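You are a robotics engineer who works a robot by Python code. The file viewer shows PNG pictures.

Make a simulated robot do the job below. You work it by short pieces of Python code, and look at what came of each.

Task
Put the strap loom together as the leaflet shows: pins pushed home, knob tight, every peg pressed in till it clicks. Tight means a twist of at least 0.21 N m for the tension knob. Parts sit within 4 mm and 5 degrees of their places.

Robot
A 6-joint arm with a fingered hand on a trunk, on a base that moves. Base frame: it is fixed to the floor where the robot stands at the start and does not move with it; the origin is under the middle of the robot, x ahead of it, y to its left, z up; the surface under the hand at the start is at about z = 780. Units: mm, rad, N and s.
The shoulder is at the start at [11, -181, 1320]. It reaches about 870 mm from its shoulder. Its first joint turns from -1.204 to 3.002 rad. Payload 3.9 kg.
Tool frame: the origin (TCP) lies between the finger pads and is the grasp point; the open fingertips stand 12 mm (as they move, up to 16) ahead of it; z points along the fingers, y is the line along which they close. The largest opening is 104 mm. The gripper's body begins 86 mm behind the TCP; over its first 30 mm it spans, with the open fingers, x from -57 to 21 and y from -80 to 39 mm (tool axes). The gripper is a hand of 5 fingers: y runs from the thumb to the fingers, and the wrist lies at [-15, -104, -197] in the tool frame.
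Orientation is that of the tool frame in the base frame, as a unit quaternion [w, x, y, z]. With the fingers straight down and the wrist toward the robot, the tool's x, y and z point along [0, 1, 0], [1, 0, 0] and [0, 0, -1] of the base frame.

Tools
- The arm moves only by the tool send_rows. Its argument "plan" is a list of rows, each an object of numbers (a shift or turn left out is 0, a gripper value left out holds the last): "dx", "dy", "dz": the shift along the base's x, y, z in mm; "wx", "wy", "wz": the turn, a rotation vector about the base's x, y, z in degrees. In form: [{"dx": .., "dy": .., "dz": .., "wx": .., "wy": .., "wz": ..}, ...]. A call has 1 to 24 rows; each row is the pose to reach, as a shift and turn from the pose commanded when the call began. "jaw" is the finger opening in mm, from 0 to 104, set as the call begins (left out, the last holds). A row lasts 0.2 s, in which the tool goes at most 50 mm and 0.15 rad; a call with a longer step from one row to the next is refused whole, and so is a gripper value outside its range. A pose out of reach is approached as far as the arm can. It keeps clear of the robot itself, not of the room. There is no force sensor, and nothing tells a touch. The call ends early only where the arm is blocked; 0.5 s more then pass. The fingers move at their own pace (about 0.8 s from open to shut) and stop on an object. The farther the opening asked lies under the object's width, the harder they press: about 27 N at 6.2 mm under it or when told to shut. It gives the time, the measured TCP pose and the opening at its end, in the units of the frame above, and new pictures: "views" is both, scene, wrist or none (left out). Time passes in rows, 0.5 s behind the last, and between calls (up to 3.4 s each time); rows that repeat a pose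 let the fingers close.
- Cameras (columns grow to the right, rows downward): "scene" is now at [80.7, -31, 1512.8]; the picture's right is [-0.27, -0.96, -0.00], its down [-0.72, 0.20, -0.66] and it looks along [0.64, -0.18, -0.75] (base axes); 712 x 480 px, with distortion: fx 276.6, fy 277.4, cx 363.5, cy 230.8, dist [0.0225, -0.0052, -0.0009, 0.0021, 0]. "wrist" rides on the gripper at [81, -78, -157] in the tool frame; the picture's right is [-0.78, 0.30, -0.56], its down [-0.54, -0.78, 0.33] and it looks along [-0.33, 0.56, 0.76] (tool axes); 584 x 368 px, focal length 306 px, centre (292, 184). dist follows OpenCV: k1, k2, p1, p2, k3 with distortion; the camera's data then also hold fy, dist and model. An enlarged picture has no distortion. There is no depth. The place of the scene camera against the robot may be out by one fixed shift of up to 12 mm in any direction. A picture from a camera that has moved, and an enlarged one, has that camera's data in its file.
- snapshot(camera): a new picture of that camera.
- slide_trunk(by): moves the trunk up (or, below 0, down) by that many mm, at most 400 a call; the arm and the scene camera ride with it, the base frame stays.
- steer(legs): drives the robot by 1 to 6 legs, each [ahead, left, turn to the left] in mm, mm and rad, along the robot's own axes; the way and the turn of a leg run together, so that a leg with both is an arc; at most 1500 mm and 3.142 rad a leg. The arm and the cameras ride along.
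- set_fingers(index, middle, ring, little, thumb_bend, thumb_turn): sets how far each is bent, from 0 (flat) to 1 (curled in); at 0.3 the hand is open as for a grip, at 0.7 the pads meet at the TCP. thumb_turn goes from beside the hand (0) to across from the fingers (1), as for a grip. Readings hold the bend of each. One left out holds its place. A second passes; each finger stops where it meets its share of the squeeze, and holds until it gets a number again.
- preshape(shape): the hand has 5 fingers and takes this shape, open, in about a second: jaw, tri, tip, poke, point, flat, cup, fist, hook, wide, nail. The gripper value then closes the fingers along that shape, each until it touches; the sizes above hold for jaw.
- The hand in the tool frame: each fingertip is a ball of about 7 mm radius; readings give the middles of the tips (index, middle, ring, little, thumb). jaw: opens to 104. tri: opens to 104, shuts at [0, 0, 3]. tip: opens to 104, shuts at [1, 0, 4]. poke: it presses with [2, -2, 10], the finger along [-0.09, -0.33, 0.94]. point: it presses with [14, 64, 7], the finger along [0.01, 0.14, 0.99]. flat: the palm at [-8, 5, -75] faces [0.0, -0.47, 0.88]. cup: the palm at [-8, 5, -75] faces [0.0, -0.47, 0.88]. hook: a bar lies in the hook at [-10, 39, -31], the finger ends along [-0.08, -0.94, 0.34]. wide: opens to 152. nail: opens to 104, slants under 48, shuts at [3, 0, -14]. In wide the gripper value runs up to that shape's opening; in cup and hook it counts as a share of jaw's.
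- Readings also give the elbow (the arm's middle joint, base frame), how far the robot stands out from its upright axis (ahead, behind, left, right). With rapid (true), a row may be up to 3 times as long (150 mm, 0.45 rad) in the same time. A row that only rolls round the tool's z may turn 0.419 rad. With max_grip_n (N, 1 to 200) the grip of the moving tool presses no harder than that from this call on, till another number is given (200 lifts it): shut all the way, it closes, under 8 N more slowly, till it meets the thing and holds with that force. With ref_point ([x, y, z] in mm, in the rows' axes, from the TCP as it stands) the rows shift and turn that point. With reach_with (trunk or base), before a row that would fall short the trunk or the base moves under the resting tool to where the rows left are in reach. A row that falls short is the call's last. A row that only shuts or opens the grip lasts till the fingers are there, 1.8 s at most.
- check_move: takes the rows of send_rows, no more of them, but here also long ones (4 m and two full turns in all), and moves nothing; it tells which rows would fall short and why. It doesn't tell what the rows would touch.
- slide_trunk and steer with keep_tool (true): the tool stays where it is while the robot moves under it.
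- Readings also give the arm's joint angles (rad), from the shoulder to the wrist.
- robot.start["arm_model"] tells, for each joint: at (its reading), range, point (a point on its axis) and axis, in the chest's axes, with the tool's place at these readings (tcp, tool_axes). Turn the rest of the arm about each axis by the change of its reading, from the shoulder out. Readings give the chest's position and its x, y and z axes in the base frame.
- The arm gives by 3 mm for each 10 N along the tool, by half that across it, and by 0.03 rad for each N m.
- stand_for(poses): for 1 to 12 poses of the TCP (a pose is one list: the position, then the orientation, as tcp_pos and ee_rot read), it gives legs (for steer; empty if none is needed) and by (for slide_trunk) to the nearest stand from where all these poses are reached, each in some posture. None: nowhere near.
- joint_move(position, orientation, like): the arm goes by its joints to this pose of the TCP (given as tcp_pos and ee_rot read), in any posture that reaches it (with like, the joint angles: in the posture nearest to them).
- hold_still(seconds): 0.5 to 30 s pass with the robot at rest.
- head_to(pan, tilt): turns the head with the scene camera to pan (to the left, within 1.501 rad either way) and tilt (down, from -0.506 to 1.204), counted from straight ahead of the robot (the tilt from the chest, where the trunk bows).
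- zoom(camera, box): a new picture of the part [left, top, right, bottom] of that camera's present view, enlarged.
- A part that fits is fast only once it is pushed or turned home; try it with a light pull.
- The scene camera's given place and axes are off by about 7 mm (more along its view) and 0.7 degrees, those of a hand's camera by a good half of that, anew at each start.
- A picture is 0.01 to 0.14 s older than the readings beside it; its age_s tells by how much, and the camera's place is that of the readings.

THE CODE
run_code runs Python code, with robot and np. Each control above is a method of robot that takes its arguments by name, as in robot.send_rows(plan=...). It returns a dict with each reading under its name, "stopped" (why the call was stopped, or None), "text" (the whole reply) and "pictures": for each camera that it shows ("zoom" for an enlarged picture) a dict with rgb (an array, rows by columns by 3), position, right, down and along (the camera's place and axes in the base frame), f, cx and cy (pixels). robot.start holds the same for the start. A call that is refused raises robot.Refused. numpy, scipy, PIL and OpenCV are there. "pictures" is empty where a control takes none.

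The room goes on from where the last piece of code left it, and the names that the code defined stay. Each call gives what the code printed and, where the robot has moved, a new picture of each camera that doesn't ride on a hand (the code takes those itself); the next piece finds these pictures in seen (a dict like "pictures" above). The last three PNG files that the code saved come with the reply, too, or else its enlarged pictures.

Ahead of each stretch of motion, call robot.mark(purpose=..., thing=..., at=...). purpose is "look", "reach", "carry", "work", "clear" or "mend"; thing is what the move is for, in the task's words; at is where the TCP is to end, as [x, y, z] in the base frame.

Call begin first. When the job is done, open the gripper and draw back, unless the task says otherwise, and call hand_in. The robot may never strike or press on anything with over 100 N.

Request:
begin()

```text
The code runs in /workdir/runs/start0.
time: 0.0
tcp_pos: [419.6, -441.2, 979.6]
ee_rot: [-0.001, 0.707, 0.707, 0.0]
opening: 103.9
shape: jaw
bend: [0.3, 0.3, 0.3, 0.3, 0.3, 0.97]
fingertips: [[6.6, 58.5, 4.0], [-11.3, 60.0, 4.4], [-28.0, 58.9, -0.5], [-42.8, 56.8, -18.8], [-0.3, -59.5, 2.0]]
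joint angles: [-0.38, 1.358, 0.0, 2.018, 0.819, -0.757, 0.661]
elbow: [14.0, -503.3, 1245.8]
trunk travel left (down, up): [-422.0, 35.0]
robot x, y, heading: [-3.7, -4.1, -0.0]
stands out: [497.0, 284.0, 284.0, 582.0]
chest position: [-29.5, -5.1, 1319.2]
chest axes: [[1.0, 0.0, -0.0041], [0.0, 1.0, 0.004], [0.0041, -0.004, 1.0]]
head pan, tilt: [-0.274, 0.838]
at 0 s; pictures: scene
```

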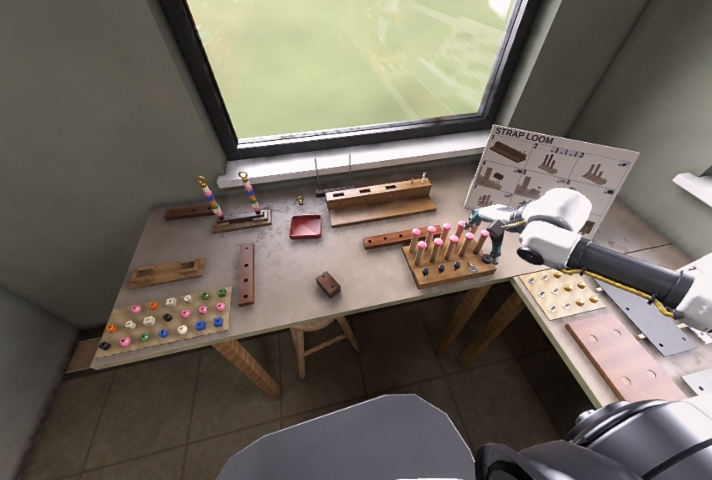

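```python
from PIL import Image
import json
print(robot.start.keys())
print(robot.start['arm_model'])
def save(r,name,cam='zoom'):
    Image.fromarray(r['pictures'][cam]['rgb']).save(name)
    return r['pictures'][cam]
z1=save(robot.zoom(camera='scene',box=[460,115,650,245]),'a.png')
z2=save(robot.zoom(camera='scene',box=[390,205,510,295]),'b.png')
z3=save(robot.zoom(camera='scene',box=[280,145,450,260]),'c.png')
print({k:v for k,v in z1.items() if k!='rgb'}, z1['rgb'].shape)
```

```text
dict_keys(['stopped', 'text', 'time', 'tcp_pos', 'ee_rot', 'opening', 'shape', 'bend', 'fingertips', 'joint angles', 'elbow', 'trunk travel left (down, up)', 'robot x, y, heading', 'stands out', 'chest position', 'chest axes', 'head pan, tilt', 'pictures', 'arm_model'])
{'at': [-0.38101, 1.35856, 0.0, 2.01743, 0.81908, -0.75817, 0.66131], 'range': [[-1.15192, 2.96706], [-0.40143, 2.56563], [0.0, 0.0], [0.03491, 2.51327], [-2.86234, 2.86234], [-2.00713, 2.00713], [-3.00197, 3.00197]], 'point': [[40.0, -106.3, 1.5], [40.0, -176.0, 1.8], [32.2, -273.1, -17.2], [41.8, -499.8, -72.7], [136.1, -485.3, -107.2], [345.9, -447.1, -136.0], [379.2, -447.3, -179.8]], 'axis': [[0.0, -1.0, 0.004], [-0.9283, 0.0015, 0.3718], [0.0, 0.0, 0.0], [0.3635, -0.207, 0.9083], [0.8711, 0.4212, -0.2526], [0.4895, -0.7865, 0.3767], [0.605, -0.0048, -0.7962]], 'slides': [False, False, False, False, False, False, False], 'tcp': [451.1, -433.3, -332.9], 'tool_axes': [[-0.0006, 1.0, -0.0065], [1.0, 0.0007, 0.004], [0.004, -0.0065, -1.0]]}
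{'position': array([  80.7,  -31. , 1512.8]), 'right': array([-0.2703, -0.9628, -0.0028]), 'down': array([-0.7187,  0.2037, -0.6649]), 'along': array([ 0.6407, -0.1777, -0.747 ]), 'f': 1035.0, 'cx': -346.4, 'cy': 428.1, 'age_s': 0.053} (481, 712, 3)
at 0 s; pictures: a.png, b.png, c.png
```

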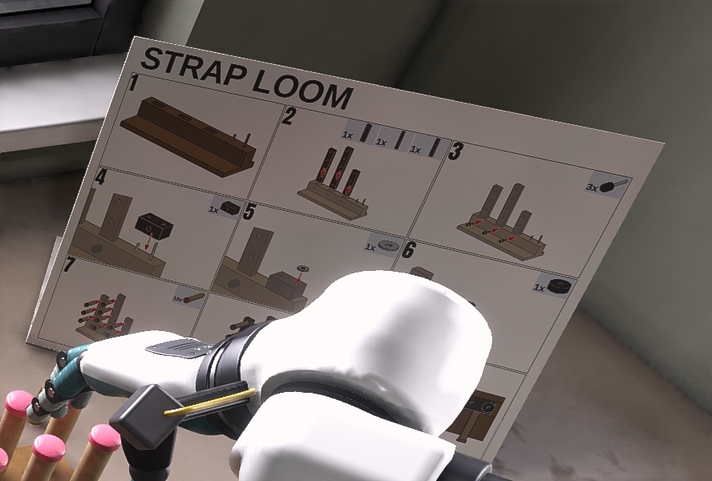

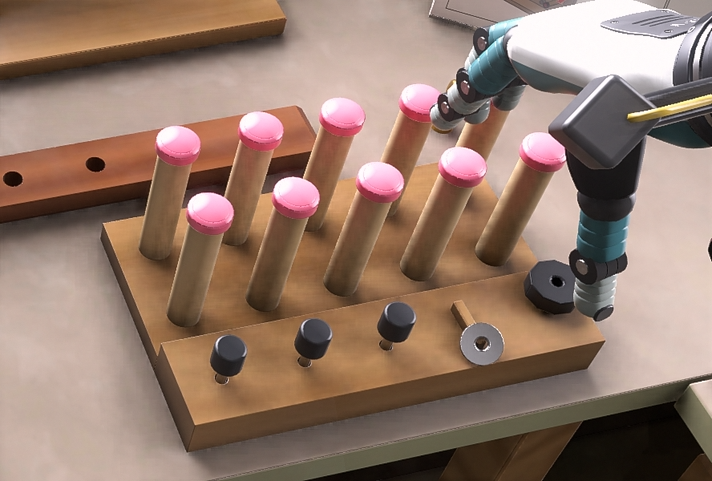

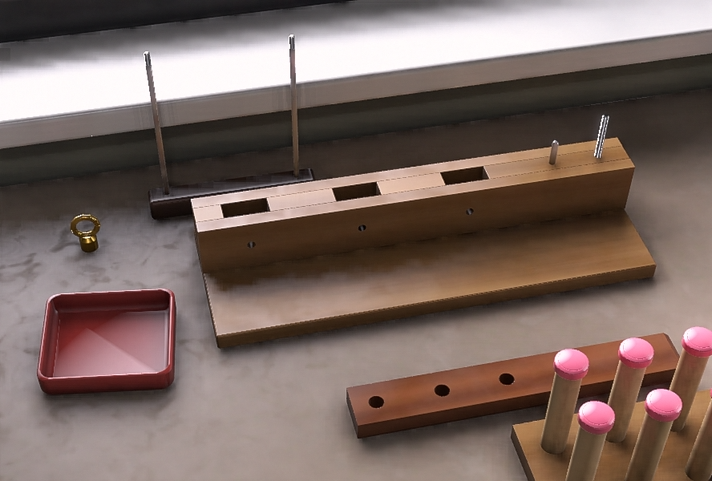

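```python
z1=save(robot.zoom(camera='scene',box=[485,130,570,190]),'a.png')
z2=save(robot.zoom(camera='scene',box=[560,145,645,205]),'b.png')
z3=save(robot.zoom(camera='scene',box=[90,160,370,370]),'c.png')
```

```text
at 0 s; pictures: a.png, b.png, c.png
```

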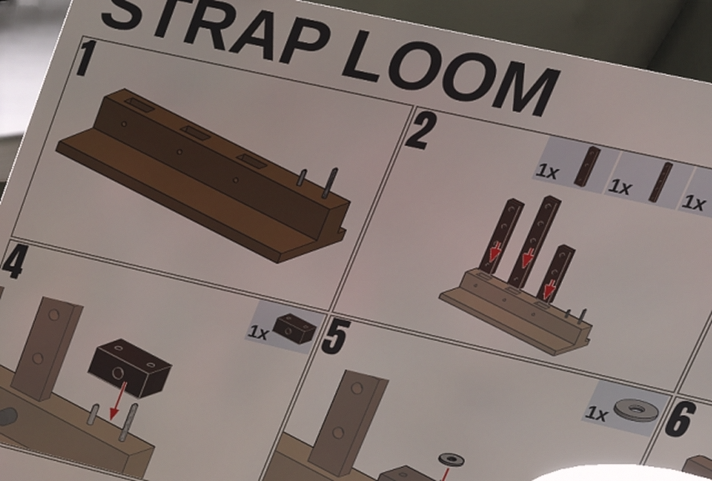

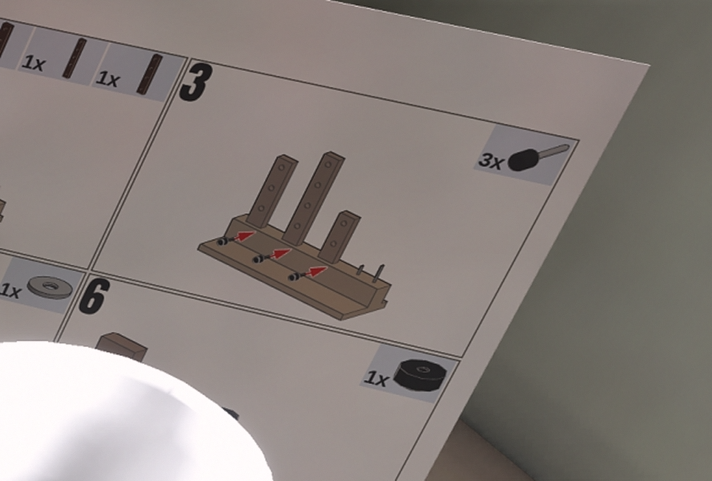

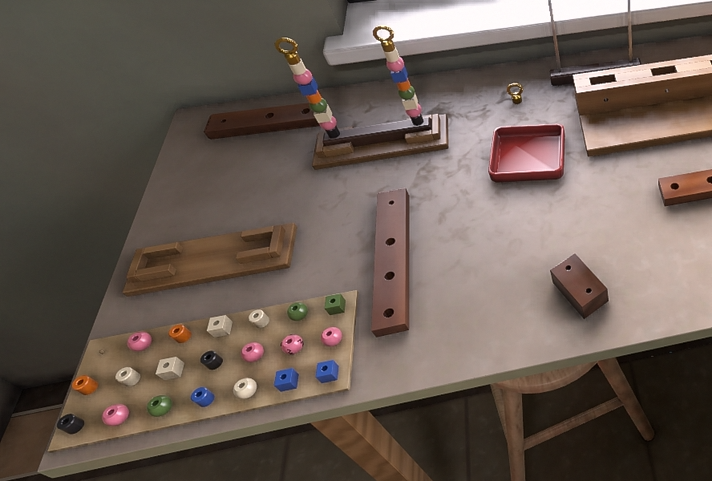

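```python
z1=save(robot.zoom(camera='scene',box=[155,165,275,245]),'a.png')
z2=save(robot.zoom(camera='scene',box=[225,232,350,315]),'b.png')
z3=save(robot.zoom(camera='scene',box=[355,205,475,285]),'c.png')
```

```text
at 0 s; pictures: a.png, b.png, c.png
```

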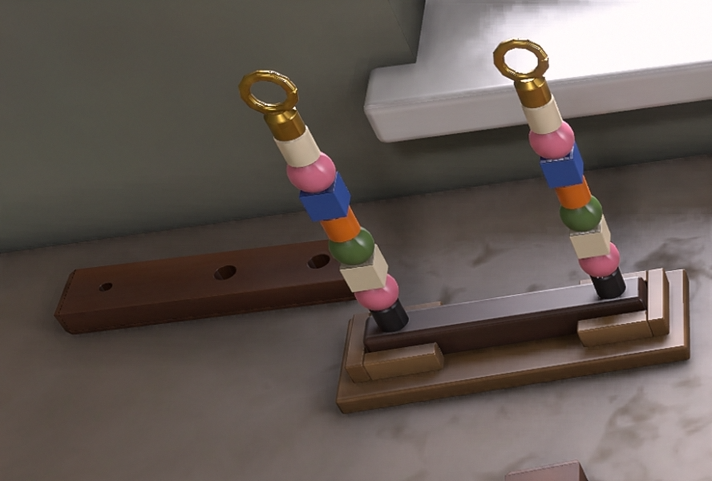

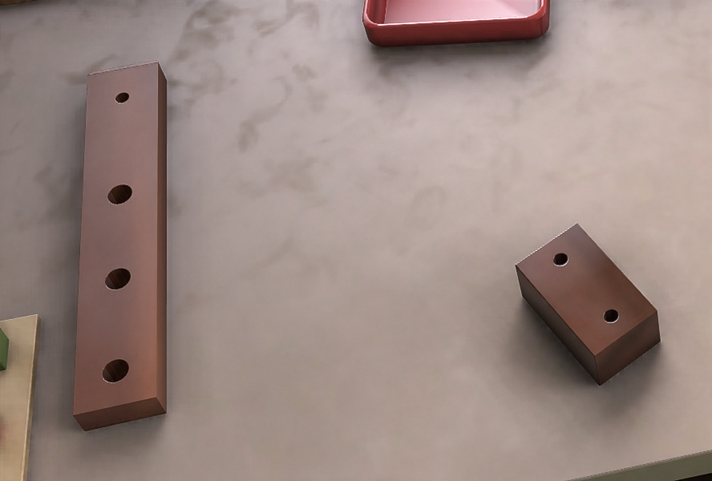

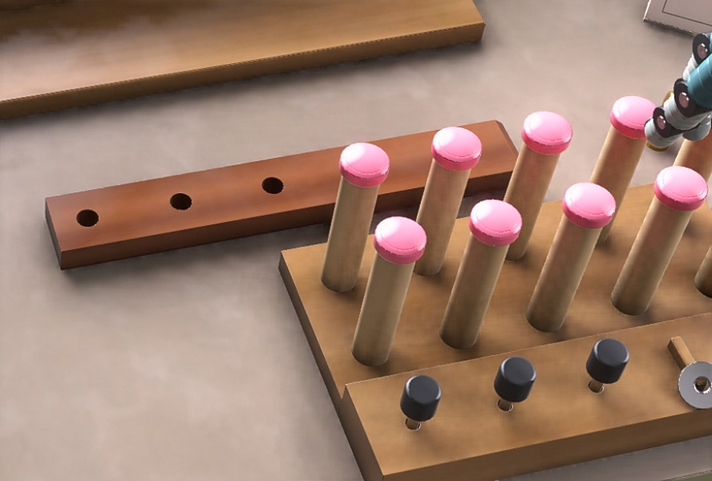

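```python
z1=save(robot.zoom(camera='scene',box=[530,140,585,180]),'a.png')
z2=save(robot.zoom(camera='scene',box=[460,170,560,240]),'b.png')
z3=save(robot.snapshot(camera='wrist'),'c.png','wrist')
print({k:v for k,v in z3.items() if k!='rgb'})
```

```text
{'position': array([ 343.8, -360.6, 1137.9]), 'right': array([ 0.2957, -0.7767,  0.5561]), 'down': array([-0.7771, -0.5342, -0.3328]), 'along': array([ 0.5556, -0.3337, -0.7615]), 'f': 306.5, 'cx': 292.0, 'cy': 184.0, 'age_s': 0.037}
at 0 s; pictures: a.png, b.png, c.png
```

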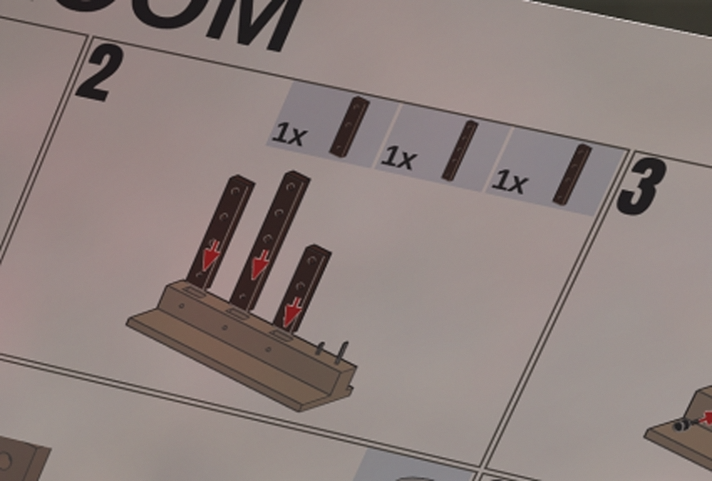

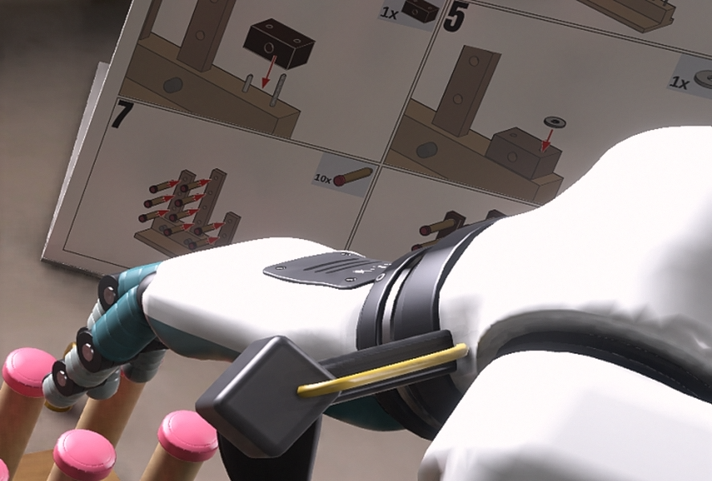

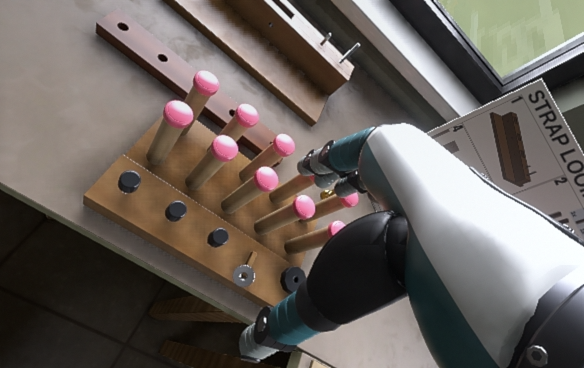

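```python
import cv2, pickle
from scipy.spatial.transform import Rotation as Rot
from scipy.optimize import least_squares
np.set_printoptions(precision=2,suppress=True,linewidth=160)
P={}   # stored pictures
last=dict(robot.start)
def q2R(q): return Rot.from_quat([q[1],q[2],q[3],q[0]]).as_matrix()
def R2q(R):
    q=Rot.from_matrix(R).as_quat(); return [float(q[3]),float(q[0]),float(q[1]),float(q[2])]
def store(name,pic,cam):
    d=dict(pic); d['cam']=cam
    d['tcp']=np.array(last['tcp_pos'],float); d['R']=q2R(last['ee_rot']); d['state']={k:v for k,v in last.items() if k not in('pictures','text')}
    P[name]=d; return d
def Z(name,cam,box,show=True):
    r=robot.zoom(camera=cam,box=[int(round(b)) for b in box])
    d=store(name,r['pictures']['zoom'],cam)
    if show: Image.fromarray(d['rgb']).save(name+'.png')
    return d
def S(name,cam,show=True):
    r=robot.snapshot(camera=cam)
    d=store(name,r['pictures'][cam],cam)
    if show: Image.fromarray(d['rgb']).save(name+'.png')
    return d
def ray0(p,uv):
    d=p['along']+p['right']*(uv[0]-p['cx'])/p['f']+p['down']*(uv[1]-p['cy'])/p['f']
    return np.array(p['position'],float),d/np.linalg.norm(d)
def onz0(p,uv,z):
    o,d=ray0(p,uv); return o+d*(z-o[2])/d[2]
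r=robot.zoom(camera='scene',box=[320,165,440,245]); print(r.keys()); print(r['text'])
d=Z('s0_base','scene',[320,160,440,240])
d=Z('s0_rack','scene',[395,210,515,290])
d=Z('w0_base','wrist',[230,0,380,130])
print({k:v for k,v in d.items() if k not in('rgb','state')},d['rgb'].shape)
Z('s0_p1','scene',[225,232,345,312],False);Z('s0_p3','scene',[155,165,275,245],False);Z('s0_p2','scene',[355,205,475,285],False)
S('s0','scene',False);S('w0','wrist',False)
```

```text
dict_keys(['stopped', 'text', '5.95 times; it has an f, cx and cy of its own', 'pictures'])
5.95 times; it has an f, cx and cy of its own
{'position': array([ 343.8, -360.6, 1137.9]), 'right': array([ 0.3 , -0.78,  0.56]), 'down': array([-0.78, -0.53, -0.33]), 'along': array([ 0.56, -0.33, -0.76]), 'f': 867.5, 'cx': 255.2, 'cy': 520.9, 'age_s': 0.037, 'cam': 'wrist', 'tcp': array([ 419.6, -441.2,  979.6]), 'R': array([[ 0.,  1., -0.],
       [ 1.,  0.,  0.],
       [ 0., -0., -1.]])} (368, 584, 3)
at 0 s; pictures: s0_base.png, s0_rack.png, w0_base.png
```

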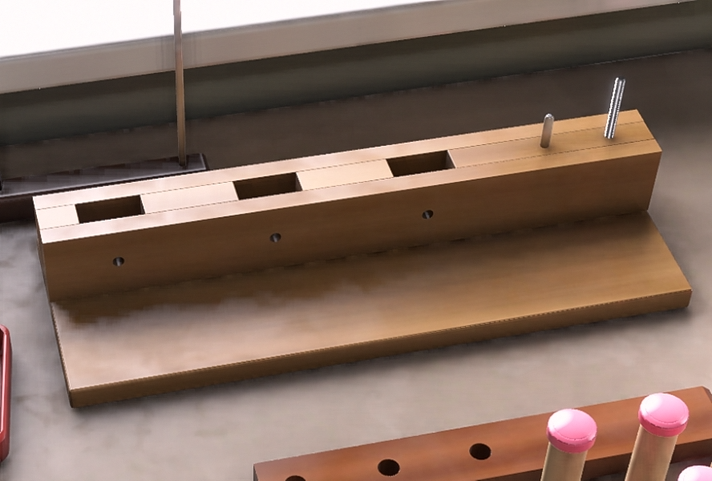

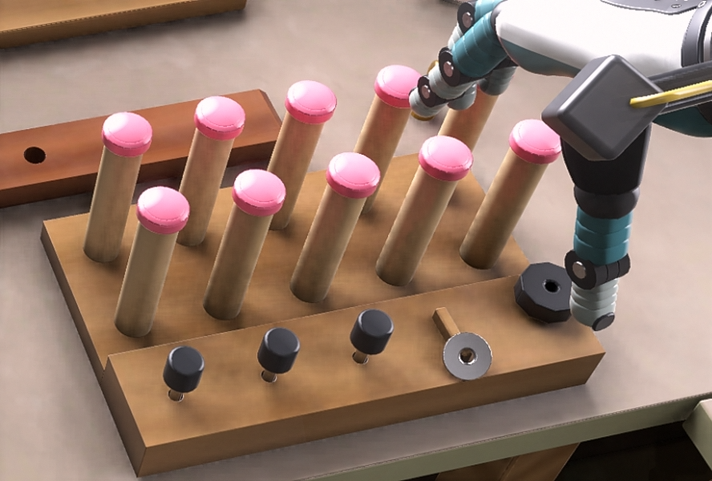

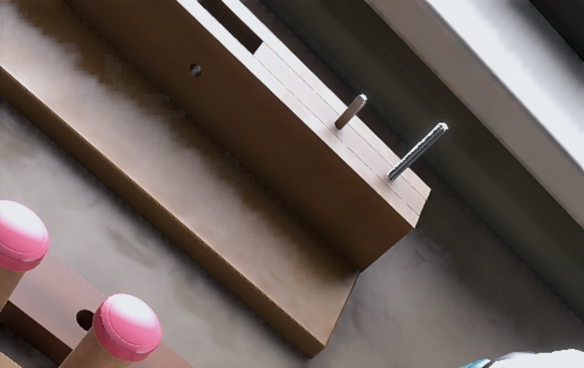

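```python
def tri0(obs):
    A=np.zeros((3,3));b=np.zeros(3)
    rs=[ray0(P[n],uv) for n,uv in obs]
    for o,d in rs:
        M=np.eye(3)-np.outer(d,d);A+=M;b+=M@o
    x=np.linalg.solve(A,b)
    return x,[round(float(np.linalg.norm(np.cross(x-o,d))),2) for o,d in rs]
for nm,a,b in [('stud top',(620,80),(445,125)),('stud foot',(610,136),(392,177)),('guide top',(549,116),(363,97)),('guide foot',(545,146),(339,126)),
  ('pinhole3',(428,214),(196,70)),('top FR',(661,151),(415,227)),('top BR',(639,109),(431,190)),('foot FR low',(689,307),(312,358)),('foot FR top',(691,290),(325,346)),('inner R',(648,210),(360,272))]:
    print(nm,*tri0([('s0_base',a),('w0_base',b)]))
print('base FL low',onz0(P['s0_base'],(72,407),780),'FR low',onz0(P['s0_base'],(689,307),780))
for uv in [(139,477),(586,383)]: print('rack',onz0(P['s0_rack'],uv,780))
Image.fromarray(P['s0_p1']['rgb']).save('a.png')
d=Z('w0_rack','wrist',[80,130,260,260]);d=Z('w0_rack2','wrist',[200,200,340,320])
```

```text
stud top [ 849.83 -490.08  878.43] [8.09, 8.09]
stud foot [ 858.67 -494.67  825.32] [7.08, 7.08]
guide top [ 858.03 -446.37  852.07] [6.38, 6.38]
guide foot [ 860.91 -448.27  825.19] [6.55, 6.55]
pinhole3 [ 843.46 -360.07  799.84] [4.55, 4.55]
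top FR [ 838.72 -523.63  821.99] [7.56, 7.56]
top BR [ 877.76 -524.41  826.74] [6.98, 6.98]
foot FR low [ 776.87 -529.75  733.31] [5.56, 5.56]
foot FR top [ 778.02 -528.9   748.33] [5.61, 5.61]
inner R [ 845.9  -526.82  762.83] [5.97, 5.97]
base FL low [ 751.87 -100.63  780.  ] FR low [ 729.26 -494.94  780.  ]
rack [ 439.65 -298.84  780.  ]
rack [ 427.59 -543.51  780.  ]
at 0 s; pictures: a.png, w0_rack.png, w0_rack2.png
```

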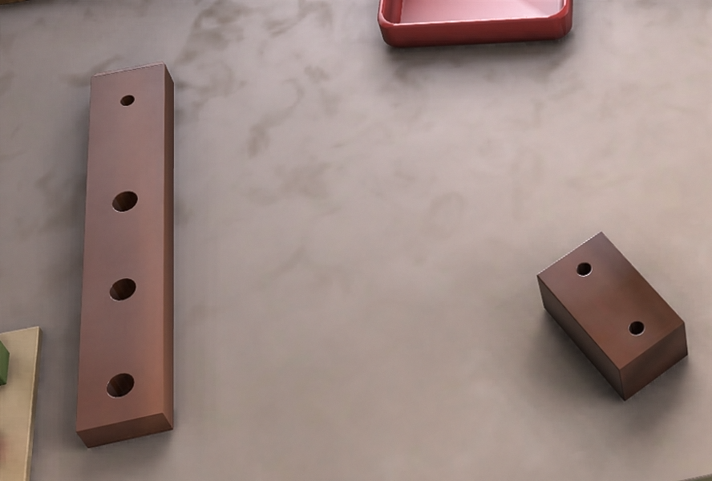

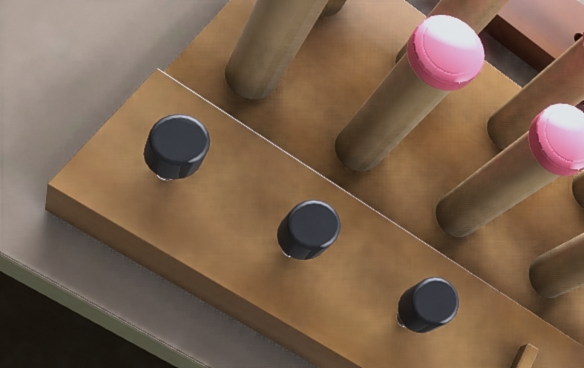

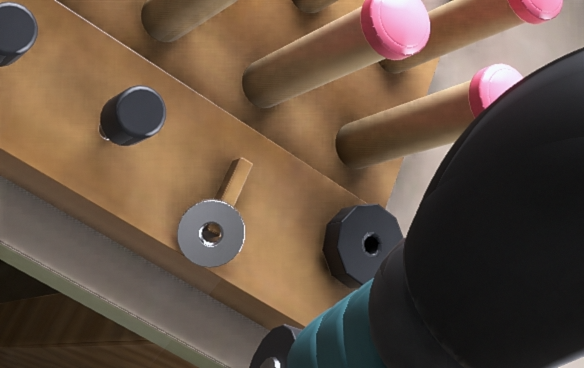

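```python
for nm,pic,uvs,z in [('p1 top corners','s0_p1',[(91,77),(165,64),(163,413),(77,432)],798),('p1 holes','s0_p1',[(127,100),(125,201),(122,289),(120,385)],798),
 ('p1 low','s0_p1',[(86,447),(172,429)],780),
 ('block top','s0_p1',[(538,274),(602,232),(684,321),(620,371)],812),('block low','s0_p1',[(625,400),(688,354)],780),('block holes','s0_p1',[(584,269),(637,328)],812),
 ('p2 top','s0_p2',[(45,198),(58,247),(497,121),(517,154)],798),('p2 holes','s0_p2',[(87,217),(181,201),(273,185)],798),
 ('p3 top','s0_p3',[(74,270),(57,315)],798),('p3 holes','s0_p3',[(106,287),(225,272),(319,261)],798),
 ('beadstand','s0_p3',[(340,412),(689,357)],780),
 ]:
    print(nm,[onz0(P[pic],uv,z).round(0).tolist() for uv in uvs])
s=P['s0']
K=np.array([[276.6,0,363.5],[0,277.4,230.8],[0,0,1]]);D=np.array([0.0225,-0.0052,-0.0009,0.0021,0])
def und(uv):
    x=cv2.undistortPoints(np.array([[uv]],float),K,D)[0,0]; return (x[0]*s['f']+s['cx'],x[1]*s['f']+s['cy'])
print({k:v for k,v in s.items() if k not in('rgb','state')})
for nm,uv,z in [('table FL',(93,364),780),('table F',(330,314),780),('table F',(500,276),780),('tableBL',(152,207),780),('tableB',(470,165),780),('side table',(516,277),780),('side t',(600,405),780),('leaflet L',(465,207),780),('tray',(306,228),790),('stool',(315,325),450),('leg',(272,398),0),('leg',(445,352),0),('leg',(465,365),0),('stoolleg',(302,378),0),('stoolleg',(358,348),0)]:
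    print(nm,onz0(s,und(uv),z).round(0))
AM=robot.start['arm_model']
q0=np.array(AM['at']);PT=np.array(AM['point']);AX=np.array(AM['axis']);RNG=np.array(AM['range'])
T0=np.eye(4);T0[:3,:3]=np.array(AM['tool_axes']).T;T0[:3,3]=AM['tcp']
def fk(q,full=False):
    T=np.eye(4);pts=[]
    for i in range(7):
        pts.append(T[:3,:3]@PT[i]+T[:3,3])
        if i==2: continue
        R=Rot.from_rotvec(AX[i]/np.linalg.norm(AX[i])*(q[i]-q0[i])).as_matrix()
        A=np.eye(4);A[:3,:3]=R;A[:3,3]=PT[i]-R@PT[i];T=T@A
    return (T@T0,np.array(pts)) if full else T@T0
def chestT(st):
    C=np.eye(4);C[:3,:3]=np.array(st['chest axes']).T;C[:3,3]=st['chest position'];return C
print(chestT(last)@fk(last['joint angles']))
```

```text
p1 top corners [[747.0, 208.0, 798.0], [745.0, 168.0, 798.0], [524.0, 172.0, 798.0], [525.0, 211.0, 798.0]]
p1 holes [[725.0, 188.0, 798.0], [655.0, 189.0, 798.0], [600.0, 191.0, 798.0], [545.0, 192.0, 798.0]]
p1 low [[527.0, 213.0, 780.0], [525.0, 173.0, 780.0]]
block top [[543.0, -12.0, 812.0], [558.0, -47.0, 812.0], [497.0, -76.0, 812.0], [479.0, -41.0, 812.0]]
block low [[481.0, -41.0, 780.0], [497.0, -76.0, 780.0]]
block holes [[539.0, -35.0, 812.0], [499.0, -54.0, 812.0]]
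p2 top [[664.0, -189.0, 798.0], [628.0, -187.0, 798.0], [649.0, -462.0, 798.0], [622.0, -462.0, 798.0]]
p2 holes [[644.0, -208.0, 798.0], [641.0, -263.0, 798.0], [638.0, -317.0, 798.0]]
p3 top [[990.0, 468.0, 798.0], [951.0, 471.0, 798.0]]
p3 holes [[969.0, 446.0, 798.0], [963.0, 377.0, 798.0], [957.0, 322.0, 798.0]]
beadstand [[840.0, 308.0, 780.0], [829.0, 108.0, 780.0]]
{'position': array([  80.7,  -31. , 1512.8]), 'right': array([-0.27, -0.96, -0.  ]), 'down': array([-0.72,  0.2 , -0.66]), 'along': array([ 0.64, -0.18, -0.75]), 'f': 276.6, 'cx': 363.5, 'cy': 230.8, 'fy': 277.4, 'dist': array([ 0.02, -0.01, -0.  ,  0.  ,  0.  ]), 'model': 'radial', 'age_s': 0.053, 'cam': 'scene', 'tcp': array([ 419.6, -441.2,  979.6]), 'R': array([[ 0.,  1., -0.],
       [ 1.,  0.,  0.],
       [ 0., -0., -1.]])}
table FL [469. 557. 780.]
table F [436. -31. 780.]
table F [ 416. -558.  780.]
tableBL [1046.  540.  780.]
tableB [ 956. -766.  780.]
side table [ 400. -603.  780.]
side t [  63. -573.  780.]
leaflet L [ 720. -610.  780.]
tray [769. -11. 790.]
stool [567.  35. 450.]
leg [476. 315.   0.]
leg [ 445. -572.    0.]
leg [ 360. -640.    0.]
stoolleg [523. 167.   0.]
stoolleg [ 586. -138.    0.]
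[[  -0.      1.      0.    420.7 ]
 [   1.      0.     -0.   -436.58]
 [  -0.      0.     -1.    983.17]
 [   0.      0.      0.      1.  ]]
at 0 s; pictures: none, as the robot has not moved
```

```python
def frame(x=None,y=None,z=None):
    n=lambda v:np.array(v,float)/np.linalg.norm(v)
    if x is None: z=n(z);y=n(y);x=n(np.cross(y,z));y=np.cross(z,x)
    elif y is None: z=n(z);x=n(x);y=n(np.cross(z,x));x=np.cross(y,z)
    else: x=n(x);y=n(y);z=n(np.cross(x,y));y=np.cross(z,x)
    return np.array([x,y,z]).T
def pose(p,R): return [float(v) for v in p]+R2q(R)
Rp1=frame(x=[-1,0,0],z=[0,0,-1]);Rhs=frame(x=[0,0,1],z=[1,0,0]);Rdn=frame(x=[0,1,0],z=[0,0,-1]);Rinv=frame(x=[0,0,-1],z=[1,0,0])
A=[pose([615,190,797],Rp1),pose([800,-150,935],Rhs),pose([800,-150,1020],Rhs),pose([640,-290,797],Rdn),pose([800,-255,980],Rhs)]
for ps in [A,[pose([965,380,797],Rdn)],[pose([800,-360,900],Rinv),pose([800,-360,980],Rinv)]]:
    r=robot.stand_for(poses=ps);print(r['text'])
r=robot.check_move(plan=[dict(dx=545,dy=820,dz=-180)]);print(r['text'])
```

```text
legs: [[150.0, 150.0, 0.0]]
by: -100.0
legs: [[225.0, 525.0, 0.0]]
by: -400.0
legs: [[75.0, -75.0, 0.0]]
by: -300.0
would fall short: row 1 (row 1: the arm is stretched; short by 499.0 mm and 0.0 rad; no clear posture reaches the last pose from here; with reach_with the robot looks for a place from which the rows are in reach)
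fingertips at the last pose, as now bent (base frame): [[1024.0, 386.0, 798.0], [1025.0, 369.0, 797.0], [1025.0, 352.0, 801.0], [1023.0, 337.0, 820.0], [907.0, 380.0, 799.0]]
at 0 s; pictures: scene
```

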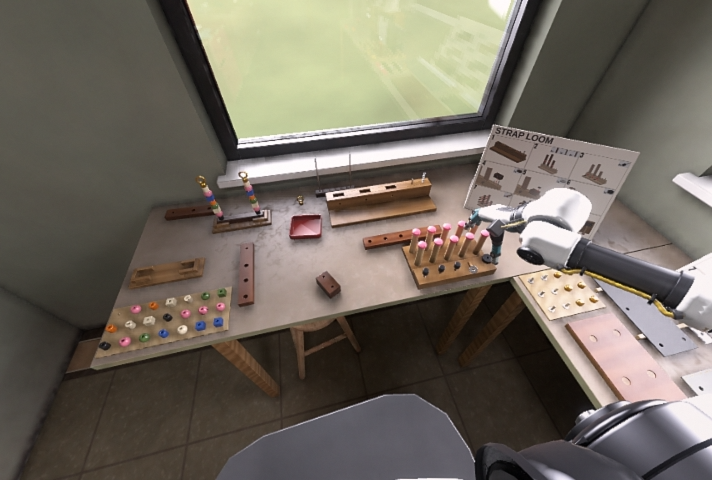

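```python
IDX=[0,1,3,4,5,6]
def ik(Tc,qs):
    def f(v):
        q=np.zeros(7);q[IDX]=v;T=fk(q)
        return np.r_[(T[:3,3]-Tc[:3,3])/200,Rot.from_matrix(T[:3,:3]@Tc[:3,:3].T).as_rotvec()]
    lo=RNG[IDX,0];hi=RNG[IDX,1]
    s=least_squares(f,np.clip(np.array(qs)[IDX],lo+1e-3,hi-1e-3),bounds=(lo,hi),xtol=1e-5,ftol=1e-7,max_nfev=40)
    q=np.zeros(7);q[IDX]=s.x;return q,np.linalg.norm(s.fun)*200
def TT(p,R):
    T=np.eye(4);T[:3,:3]=R;T[:3,3]=p;return T
def interp(T1,T2,s):
    rv=Rot.from_matrix(T2[:3,:3]@T1[:3,:3].T).as_rotvec()
    return TT(T1[:3,3]*(1-s)+T2[:3,3]*s,Rot.from_rotvec(rv*s).as_matrix()@T1[:3,:3])
def track(C,Ts,q,n=4,verbose=True):
    Ci=np.linalg.inv(C);Tp=C@fk(q);out=[]
    for T in Ts:
        w=0
        for s in np.linspace(0,1,n+1)[1:]:
            q,e=ik(Ci@interp(Tp,T,s),q);w=max(w,e)
        _,pts=fk(q,True);pts=pts@C[:3,:3].T+C[:3,3]
        if verbose: print(T[:3,3].round(0),'q',q[IDX].round(2),'err %.1f worst %.1f'%(e,w),'elbow',pts[3].round(0),'wrist',pts[5].round(0))
        Tp=T;out.append(q)
    return out
def Cat(bx,by,dz,yaw=0):
    R=Rot.from_euler('z',yaw).as_matrix();return TT(np.array([bx,by,1319+dz])+R@np.array([-26,-1,0]),R)
Ts=[TT([615,190,950],Rp1),TT([615,190,797],Rp1),TT([615,190,950],Rp1),TT([800,-150,1020],Rhs),TT([800,-150,935],Rhs),TT([700,-150,960],Rhs),TT([640,-290,950],Rdn),TT([640,-290,797],Rdn),TT([640,-290,1000],Rdn),TT([800,-255,1060],Rhs),TT([800,-255,980],Rhs)]
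for st in [(130,130,-150),(130,60,-200)]:
    print(st);track(Cat(*st),Ts,np.array(last['joint angles']))
for nm,a,b in [('pegtop1',(162,207),None)]: pass
print(tri0([('s0_rack',(259,190)),('w0_rack',(446,50))]),tri0([('s0_rack',(183,360)),('w0_rack',(178,141))]),tri0([('s0_rack',(467,356)),('w0_rack2',(211,233))]),tri0([('s0_rack',(139,477)),('w0_rack',(46,210))]))
```

```text
(130, 130, -150)
[615. 190. 950.] q [ 0.76 -0.4   1.53  0.51 -2.01 -0.98] err 47.0 worst 47.0 elbow [376.  81. 970.] wrist [ 653.   61. 1114.]
[615. 190. 797.] q [ 0.57 -0.4   1.39  0.37 -1.86 -1.24] err 14.2 worst 33.6 elbow [334.  81. 931.] wrist [642.  70. 987.]
[615. 190. 950.] q [ 0.76 -0.4   1.53  0.51 -2.01 -0.98] err 47.0 worst 47.0 elbow [376.  81. 970.] wrist [ 653.   61. 1114.]
[ 800. -150. 1020.] q [ 0.47 -0.06  1.39 -1.26 -0.71  2.68] err 0.0 worst 0.0 elbow [321. -29. 890.] wrist [ 603.  -46. 1005.]
[ 800. -150.  935.] q [ 0.4  -0.02  1.23 -1.47 -0.65  3.  ] err 5.5 worst 5.5 elbow [300. -42. 878.] wrist [601. -47. 927.]
[ 700. -150.  960.] q [ 0.12 -0.06  1.68 -1.33 -0.68  2.76] err 0.0 worst 0.0 elbow [215. -27. 847.] wrist [503. -46. 945.]
[ 640. -290.  950.] q [ 0.45  0.79  1.84  0.77 -1.57  0.2 ] err 0.0 worst 0.0 elbow [ 273. -283.  975.] wrist [ 536. -305. 1147.]
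[ 640. -290.  797.] q [ 0.24  0.63  1.67  0.61 -1.25  0.06] err 0.0 worst 0.0 elbow [ 237. -244.  919.] wrist [ 536. -305.  994.]
[ 640. -290. 1000.] q [ 0.58  0.8   1.85  0.81 -1.7   0.2 ] err 0.0 worst 0.0 elbow [ 296. -284.  994.] wrist [ 536. -305. 1197.]
[ 800. -255. 1060.] q [ 0.53  0.19  1.44 -0.9  -0.72  2.52] err 0.0 worst 0.0 elbow [ 334. -109.  905.] wrist [ 603. -151. 1045.]
[ 800. -255.  980.] q [ 0.44  0.2   1.27 -1.17 -0.6   2.88] err 0.0 worst 0.0 elbow [ 309. -114.  890.] wrist [ 603. -151.  965.]
(130, 60, -200)
[615. 190. 950.] q [ 0.99 -0.4   1.27  0.7  -2.01 -0.84] err 66.2 worst 66.2 elbow [416.  12. 979.] wrist [ 699.   30. 1115.]
[615. 190. 797.] q [ 0.74 -0.4   1.21  0.55 -1.85 -1.13] err 56.0 worst 63.5 elbow [372.  11. 916.] wrist [682.  28. 965.]
[615. 190. 950.] q [ 0.99 -0.4   1.27  0.7  -2.01 -0.84] err 66.2 worst 66.2 elbow [416.  12. 979.] wrist [ 699.   30. 1115.]
[ 800. -150. 1020.] q [ 0.54 -0.25  1.43 -1.35 -0.78  2.54] err 0.0 worst 0.0 elbow [334. -36. 861.] wrist [ 603.  -46. 1005.]
[ 800. -150.  935.] q [ 0.44 -0.19  1.29 -1.55 -0.72  2.89] err 0.0 worst 0.0 elbow [309. -55. 839.] wrist [603. -46. 920.]
[ 700. -150.  960.] q [ 0.18 -0.33  1.75 -1.44 -0.67  2.57] err 0.0 worst 0.0 elbow [228. -11. 817.] wrist [503. -46. 945.]
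[ 640. -290.  950.] q [ 0.62  0.56  1.97  0.59 -1.87  0.22] err 0.0 worst 0.0 elbow [ 331. -293.  909.] wrist [ 536. -305. 1147.]
[ 640. -290.  797.] q [ 0.3   0.48  1.87  0.46 -1.49  0.14] err 0.0 worst 0.0 elbow [ 259. -272.  850.] wrist [ 536. -305.  994.]
[ 640. -290. 1000.] q [ 0.76  0.54  1.94  0.6  -2.    0.21] err 0.0 worst 0.0 elbow [ 361. -288.  936.] wrist [ 536. -305. 1197.]
[ 800. -255. 1060.] q [ 0.61 -0.01  1.53 -0.96 -0.83  2.34] err 0.0 worst 0.0 elbow [ 357. -116.  866.] wrist [ 603. -151. 1045.]
[ 800. -255.  980.] q [ 0.48  0.02  1.41 -1.14 -0.71  2.63] err 0.0 worst 0.0 elbow [ 325. -125.  842.] wrist [ 603. -151.  965.]
(array([ 535.59, -393.13,  860.38]), [0.33, 0.33]) (array([ 472.95, -333.36,  816.09]), [3.68, 3.68]) (array([ 450.02, -492.4 ,  788.65]), [6.8, 6.8]) (array([ 445.44, -306.92,  760.77]), [3.58, 3.58])
at 0 s; pictures: none, as the robot has not moved
```

```python
AXn=AX/np.maximum(np.linalg.norm(AX,axis=1,keepdims=True),1e-9)
def skew(a): return np.array([[0,-a[2],a[1]],[a[2],0,-a[0]],[-a[1],a[0],0]])
KS=[skew(a) for a in AXn];KS2=[k@k for k in KS]
def fkJ(q):
    R=np.eye(3);t=np.zeros(3);ps=[];ax=[]
    for i in IDX:
        ps.append(R@PT[i]+t);ax.append(R@AXn[i])
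        a=q[i]-q0[i];Ri=np.eye(3)+np.sin(a)*KS[i]+(1-np.cos(a))*KS2[i]
        t=t+R@(PT[i]-Ri@PT[i]);R=R@Ri
    p=R@T0[:3,3]+t;Rr=R@T0[:3,:3];ps=np.array(ps);ax=np.array(ax)
    J=np.vstack([np.cross(ax,p-ps).T/200,ax.T])
    return p,Rr,J,ps,ax
def logR(R): return cv2.Rodrigues(R)[0].ravel()
def ik(Tc,qs,it=25):
    q=np.array(qs,float).copy()
    for k in range(it):
        p,R,J,_,_=fkJ(q);e=np.r_[(Tc[:3,3]-p)/200,logR(Tc[:3,:3]@R.T)]
        n=np.linalg.norm(e)
        if n<5e-4: break
        dq=J.T@np.linalg.solve(J@J.T+(1e-4+0.02*n)*np.eye(6),e)
        m=np.abs(dq).max()
        if m>0.4: dq*=0.4/m
        q[IDX]=np.clip(q[IDX]+dq,RNG[IDX,0],RNG[IDX,1])
    return q,n*200
def score(C,Ts,q,n=4):
    Ci=np.linalg.inv(C);Tp=C@fk(q);mm=9;w=0;sv=9;ez=9999
    for T in Ts:
        for s in np.linspace(0,1,n+1)[1:]:
            q,e=ik(Ci@interp(Tp,T,s),q);w=max(w,e)
            if w>3: return None
            mm=min(mm,np.min(np.minimum(q-RNG[:,0],RNG[:,1]-q)[IDX]))
            _,_,J,ps,_=fkJ(q);sv=min(sv,np.linalg.svd(J,compute_uv=False)[-1]);ez=min(ez,(C[:3,:3]@ps[2]+C[:3,3])[2])
        Tp=T
    return round(mm,2),round(sv,2),round(ez)
Ts=[TT([615,190,900],Rp1),TT([615,190,797],Rp1),TT([615,190,900],Rp1),TT([800,-150,1000],Rhs),TT([800,-150,935],Rhs),TT([700,-150,960],Rhs),TT([640,-290,950],Rdn),TT([640,-290,797],Rdn),TT([640,-290,970],Rdn),TT([800,-255,1045],Rhs),TT([800,-255,980],Rhs)]
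res=[]
for bx in (100,150):
  for by in (100,150,200,250):
    for dz in (-50,-100,-150,-200):
      for yaw in (-0.2,0,0.2,0.4):
        s=score(Cat(bx,by,dz,yaw),Ts,np.array(last['joint angles']),3)
        if s: res.append((s,(bx,by,dz,yaw)))
for r in sorted(res,key=lambda r:-min(r[0][0],r[0][1]*1.5))[:20]: print(r)
```

```text
at 0 s; pictures: none, as the robot has not moved
```

```python
rng=np.random.default_rng(0)
def allik(C,T,N=30):
    Tc=np.linalg.inv(C)@T;out=[]
    for k in range(N):
        qs=RNG[:,0]+(RNG[:,1]-RNG[:,0])*rng.random(7);qs[0]=rng.uniform(-0.3,1.2);qs[1]=rng.uniform(-0.2,1.5)
        q,e=ik(Tc,qs,50)
        if e<0.5 and not any(np.abs(q-o).max()<0.05 for o in out): out.append(q)
    return out
for st in [(150,200,-100,0),(150,150,-100,0.3),(150,150,-50,0)]:
    print(st);C=Cat(*st)
    for T in [Ts[0],Ts[1],Ts[3],Ts[4],Ts[7],Ts[8],Ts[9],Ts[10]]:
        print(T[:3,3],[q[IDX].round(2).tolist() for q in allik(C,T,20)])
```

```text
(150, 200, -100, 0)
[615. 190. 900.] [[0.55, -0.04, 1.48, -2.48, 1.93, 1.86]]
[615. 190. 797.] [[0.43, -0.3, 1.52, 0.39, -1.86, -1.32], [0.44, -0.03, 1.3, -2.52, 1.7, 1.68]]
[ 800. -150. 1000.] [[0.33, 0.3, 1.69, 2.37, 0.79, -0.64], [0.35, 0.14, 1.32, -1.3, -0.62, 2.97]]
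[ 800. -150.  935.] [[0.3, 0.24, 1.54, 2.16, 0.69, -0.44], [0.33, 0.16, 1.13, -1.58, -0.59, -2.94]]
[ 640. -290.  797.] [[0.23, 0.88, 1.09, -2.01, 0.89, 2.67], [0.18, 0.74, 1.46, 0.79, -1.03, -0.08]]
[ 640. -290.  970.] [[-0.55, 1.97, 1.77, 1.44, -0.34, 0.57], [0.28, 1.04, 1.74, 0.99, -1.29, 0.15], [-0.64, 1.95, 1.4, -0.76, 0.38, 2.69], [0.34, 1.13, 1.34, -1.93, 1.18, 2.92]]
[ 800. -255. 1045.] [[0.4, 0.37, 1.32, -0.96, -0.57, 2.84], [0.39, 0.61, 1.6, 2.66, 0.77, -0.61]]
[ 800. -255.  980.] [[0.34, 0.53, 1.49, 2.47, 0.66, -0.46]]
(150, 150, -100, 0.3)
[615. 190. 900.] [[0.44, 0.22, 1.64, -2.28, 1.8, 2.13]]
[615. 190. 797.] [[0.3, -0.08, 1.75, 0.55, -1.79, -1.06], [0.32, 0.19, 1.47, -2.33, 1.58, 1.92]]
[ 800. -150. 1000.] [[0.08, 0.65, 1.91, 2.41, 1.19, -0.38]]
[ 800. -150.  935.] [[0.06, 0.53, 1.76, 2.24, 1.06, -0.26]]
[ 640. -290.  797.] []
[ 640. -290.  970.] []
[ 800. -255. 1045.] [[-0.03, 1.12, 1.86, 2.74, 1.2, -0.1]]
[ 800. -255.  980.] [[-0.01, 0.67, 1.44, -0.99, -0.87, -2.99], [-0.04, 0.93, 1.75, 2.55, 1.09, -0.08]]
(150, 150, -50, 0)
[615. 190. 900.] [[0.5, -0.16, 1.38, -2.62, 1.8, 1.78]]
[615. 190. 797.] [[0.44, -0.13, 1.13, -2.61, 1.54, 1.62], [0.42, -0.38, 1.32, 0.3, -1.66, -1.38]]
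[ 800. -150. 1000.] [[0.3, 0.12, 1.61, 2.11, 0.72, -0.53]]
[ 800. -150.  935.] [[0.3, 0.07, 1.42, 1.84, 0.65, -0.25], [0.34, 0.07, 0.97, -1.85, -0.65, -2.71]]
[ 640. -290.  797.] [[0.19, 0.76, 1.14, -2.15, 0.83, 2.74], [0.16, 0.58, 1.46, 0.62, -0.99, -0.07]]
[ 640. -290.  970.] [[0.21, 0.87, 1.82, 0.8, -1.3, 0.2], [-0.8, 2.05, 1.51, -0.75, 0.16, 2.79]]
[ 800. -255. 1045.] [[0.33, 0.44, 1.61, 2.45, 0.75, -0.56]]
[ 800. -255.  980.] [[0.31, 0.36, 1.46, 2.22, 0.64, -0.36], [0.35, 0.27, 1.05, -1.58, -0.53, -2.83]]
at 0 s; pictures: none, as the robot has not moved
```

```python
VIEWS={}
def tiles(name,cam,n=3,region=None):
    W,H=(712,480) if cam=='scene' else (584,368)
    x0,y0,x1,y1=region or (0,0,W,H)
    w=W/n;h=H/n;names=[]
    nx=max(1,int(np.ceil((x1-x0-w)/(w*0.85)))+1);ny=max(1,int(np.ceil((y1-y0-h)/(h*0.85)))+1)
    for i,x in enumerate(np.linspace(x0,max(x0,x1-w),nx)):
        for j,y in enumerate(np.linspace(y0,max(y0,y1-h),ny)):
            nm=f'{name}_{i}{j}';Z(nm,cam,[x,y,x+w,y+h],False);names.append(nm)
    return names
def mosaic(name,names,scale):
    # one big undistorted picture from the tiles
    p0=P[names[0]];cam=p0['cam'];f0=276.6 if cam=='scene' else 306.5;F=f0*scale
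    ext=[]
    for n in names:
        p=P[n];h,w=p['rgb'].shape[:2]
        ext.append([(-p['cx'])/p['f'],(-p['cy'])/p['f'],(w-p['cx'])/p['f'],(h-p['cy'])/p['f']])
    ext=np.array(ext);cx=-np.floor(ext[:,0].min()*F);cy=-np.floor(ext[:,1].min()*F)
    W=int(ext[:,2].max()*F+cx);H=int(ext[:,3].max()*F+cy)
    acc=np.zeros((H,W,3),np.float32);ws=np.zeros((H,W),np.float32)
    for n in names:
        p=P[n];h,w=p['rgb'].shape[:2];s=F/p['f']
        M=np.array([[s,0,cx-s*p['cx']],[0,s,cy-s*p['cy']]])
        wt=np.minimum.outer(np.minimum(np.arange(h),np.arange(h)[::-1]),np.minimum(np.arange(w),np.arange(w)[::-1])).astype(np.float32)
        wt=cv2.warpAffine(wt,M,(W,H));acc+=cv2.warpAffine(p['rgb'],M,(W,H),flags=cv2.INTER_CUBIC).astype(np.float32)*wt[...,None];ws+=wt
    d=dict(p0);d.update(rgb=(acc/np.maximum(ws,1e-6)[...,None]).clip(0,255).astype(np.uint8),f=F,cx=cx,cy=cy);P[name]=d
    for n in names: del P[n]
    return d
def view(name,cam,n=3,region=None):
    d=mosaic(name,tiles(name,cam,n,region),n);VIEWS[name]=cam;return d
def show(name,box=None,out=None,maxw=1400,scale=None):
    im=P[name]['rgb']
    if box: im=im[box[1]:box[3],box[0]:box[2]]
    s=scale or min(1,maxw/im.shape[1])
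    if s!=1: im=cv2.resize(im,None,fx=s,fy=s,interpolation=cv2.INTER_AREA if s<1 else cv2.INTER_CUBIC)
    Image.fromarray(im).save((out or name)+'.png');return s
def upd(r,quiet=False):
    global last
    last=dict(last);last.update({k:v for k,v in r.items() if k!='pictures'})
    if not quiet: print('t',r.get('time'),'tcp',r.get('tcp_pos'),'rot',r.get('ee_rot'),'open',r.get('opening'),'q',r.get('joint angles'),'stopped',r.get('stopped'))
    return r
import time
t=time.time()
view('W0','wrist',3);view('S0','scene',6,(80,110,660,380))
print(time.time()-t,P['W0']['rgb'].shape,P['S0']['rgb'].shape)
robot.mark(purpose='reach',thing='three-hole upright',at=[615,190,797])
r=upd(robot.steer(legs=[[140,200,0]]));print(r['text'])
show('W0')
```

```text
16.686569213867188 (1105, 1753, 3) (1609, 3428, 3)
t 2.3 tcp [562.9, -238.8, 979.9] rot [0.0, 0.705, 0.709, 0.0] open 103.9 q [-0.379, 1.356, 0.0, 2.018, 0.82, -0.759, 0.66] stopped None
time: 2.3
tcp_pos: [562.9, -238.8, 979.9]
ee_rot: [0.0, 0.705, 0.709, 0.0]
opening: 103.9
shape: jaw
bend: [0.3, 0.3, 0.3, 0.3, 0.3, 0.97]
fingertips: [[6.6, 58.5, 4.0], [-11.3, 60.0, 4.4], [-28.0, 58.9, -0.5], [-42.8, 56.8, -18.8], [-0.3, -59.5, 2.0]]
joint angles: [-0.379, 1.356, 0.0, 2.018, 0.82, -0.759, 0.66]
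elbow: [154.0, -303.3, 1242.8]
trunk travel left (down, up): [-422.0, 35.0]
robot x, y, heading: [139.1, 198.8, 0.007]
stands out: [498.0, 319.0, 286.0, 580.0]
chest position: [110.5, 195.5, 1319.5]
chest axes: [[1.0, 0.0048, -0.0046], [-0.0048, 1.0, 0.0031], [0.0046, -0.0031, 1.0]]
head pan, tilt: [-0.274, 0.838]
at 2 s; pictures: scene, W0.png
```

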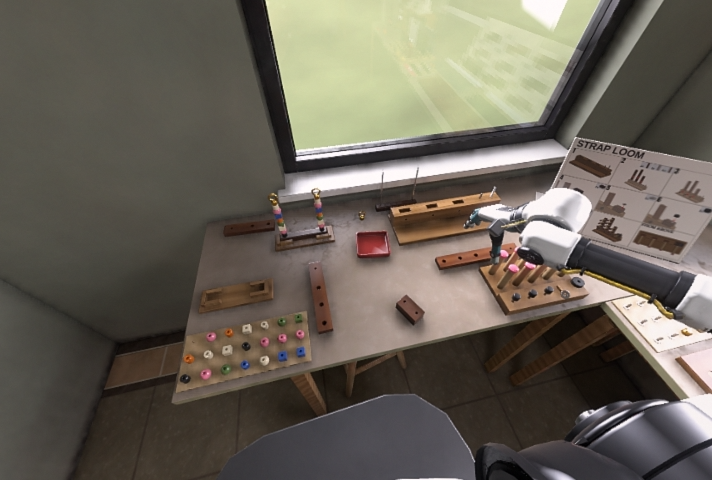

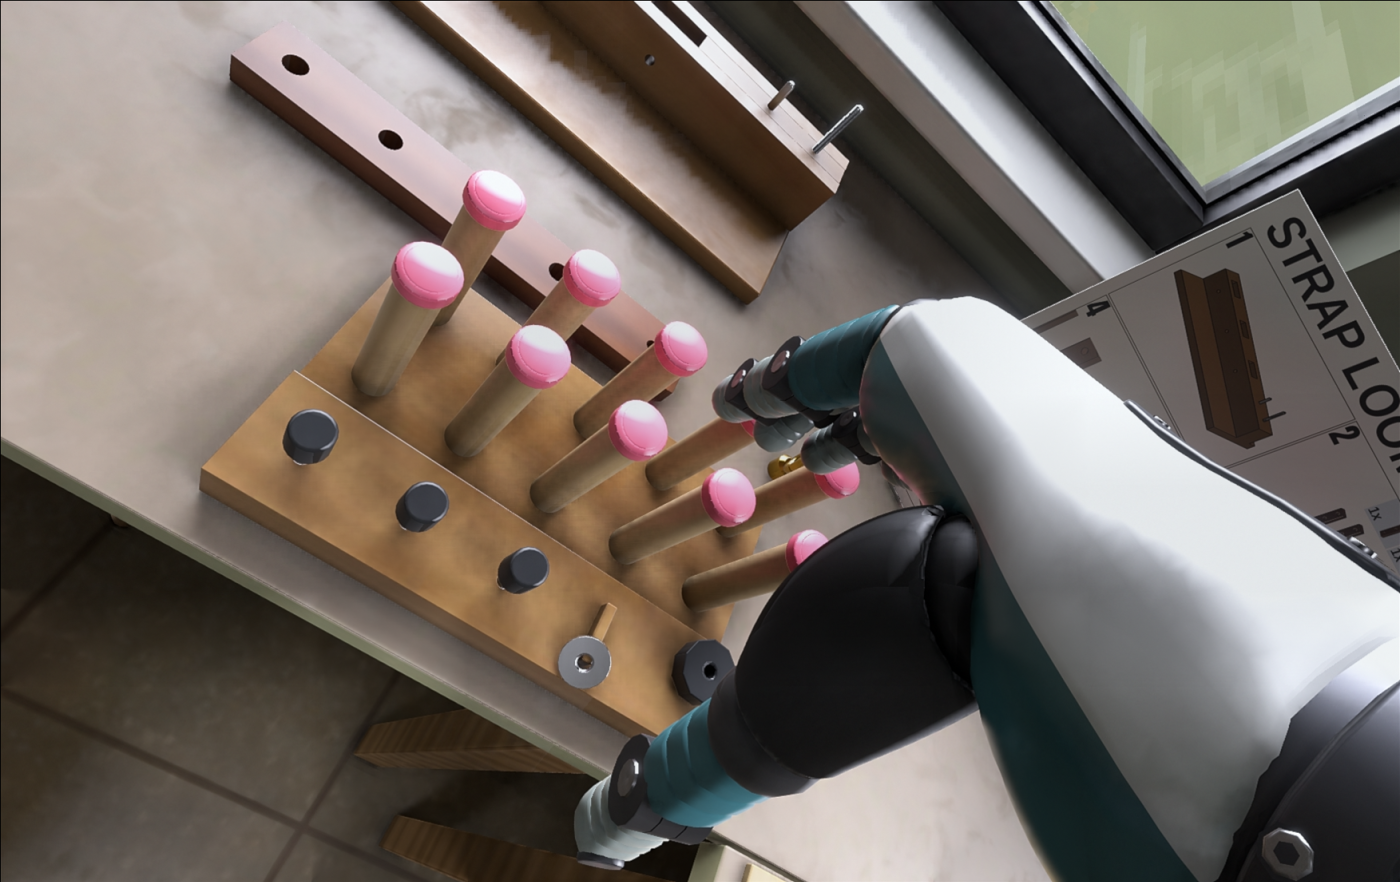

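```python
view('W1','wrist',3);view('S1','scene',6,(170,130,712,400))
Z('a','scene',[585,190,712,275]);Z('b','scene',[625,220,700,270]);show('W1')
```

```text
at 2 s; pictures: a.png, b.png, W1.png
```

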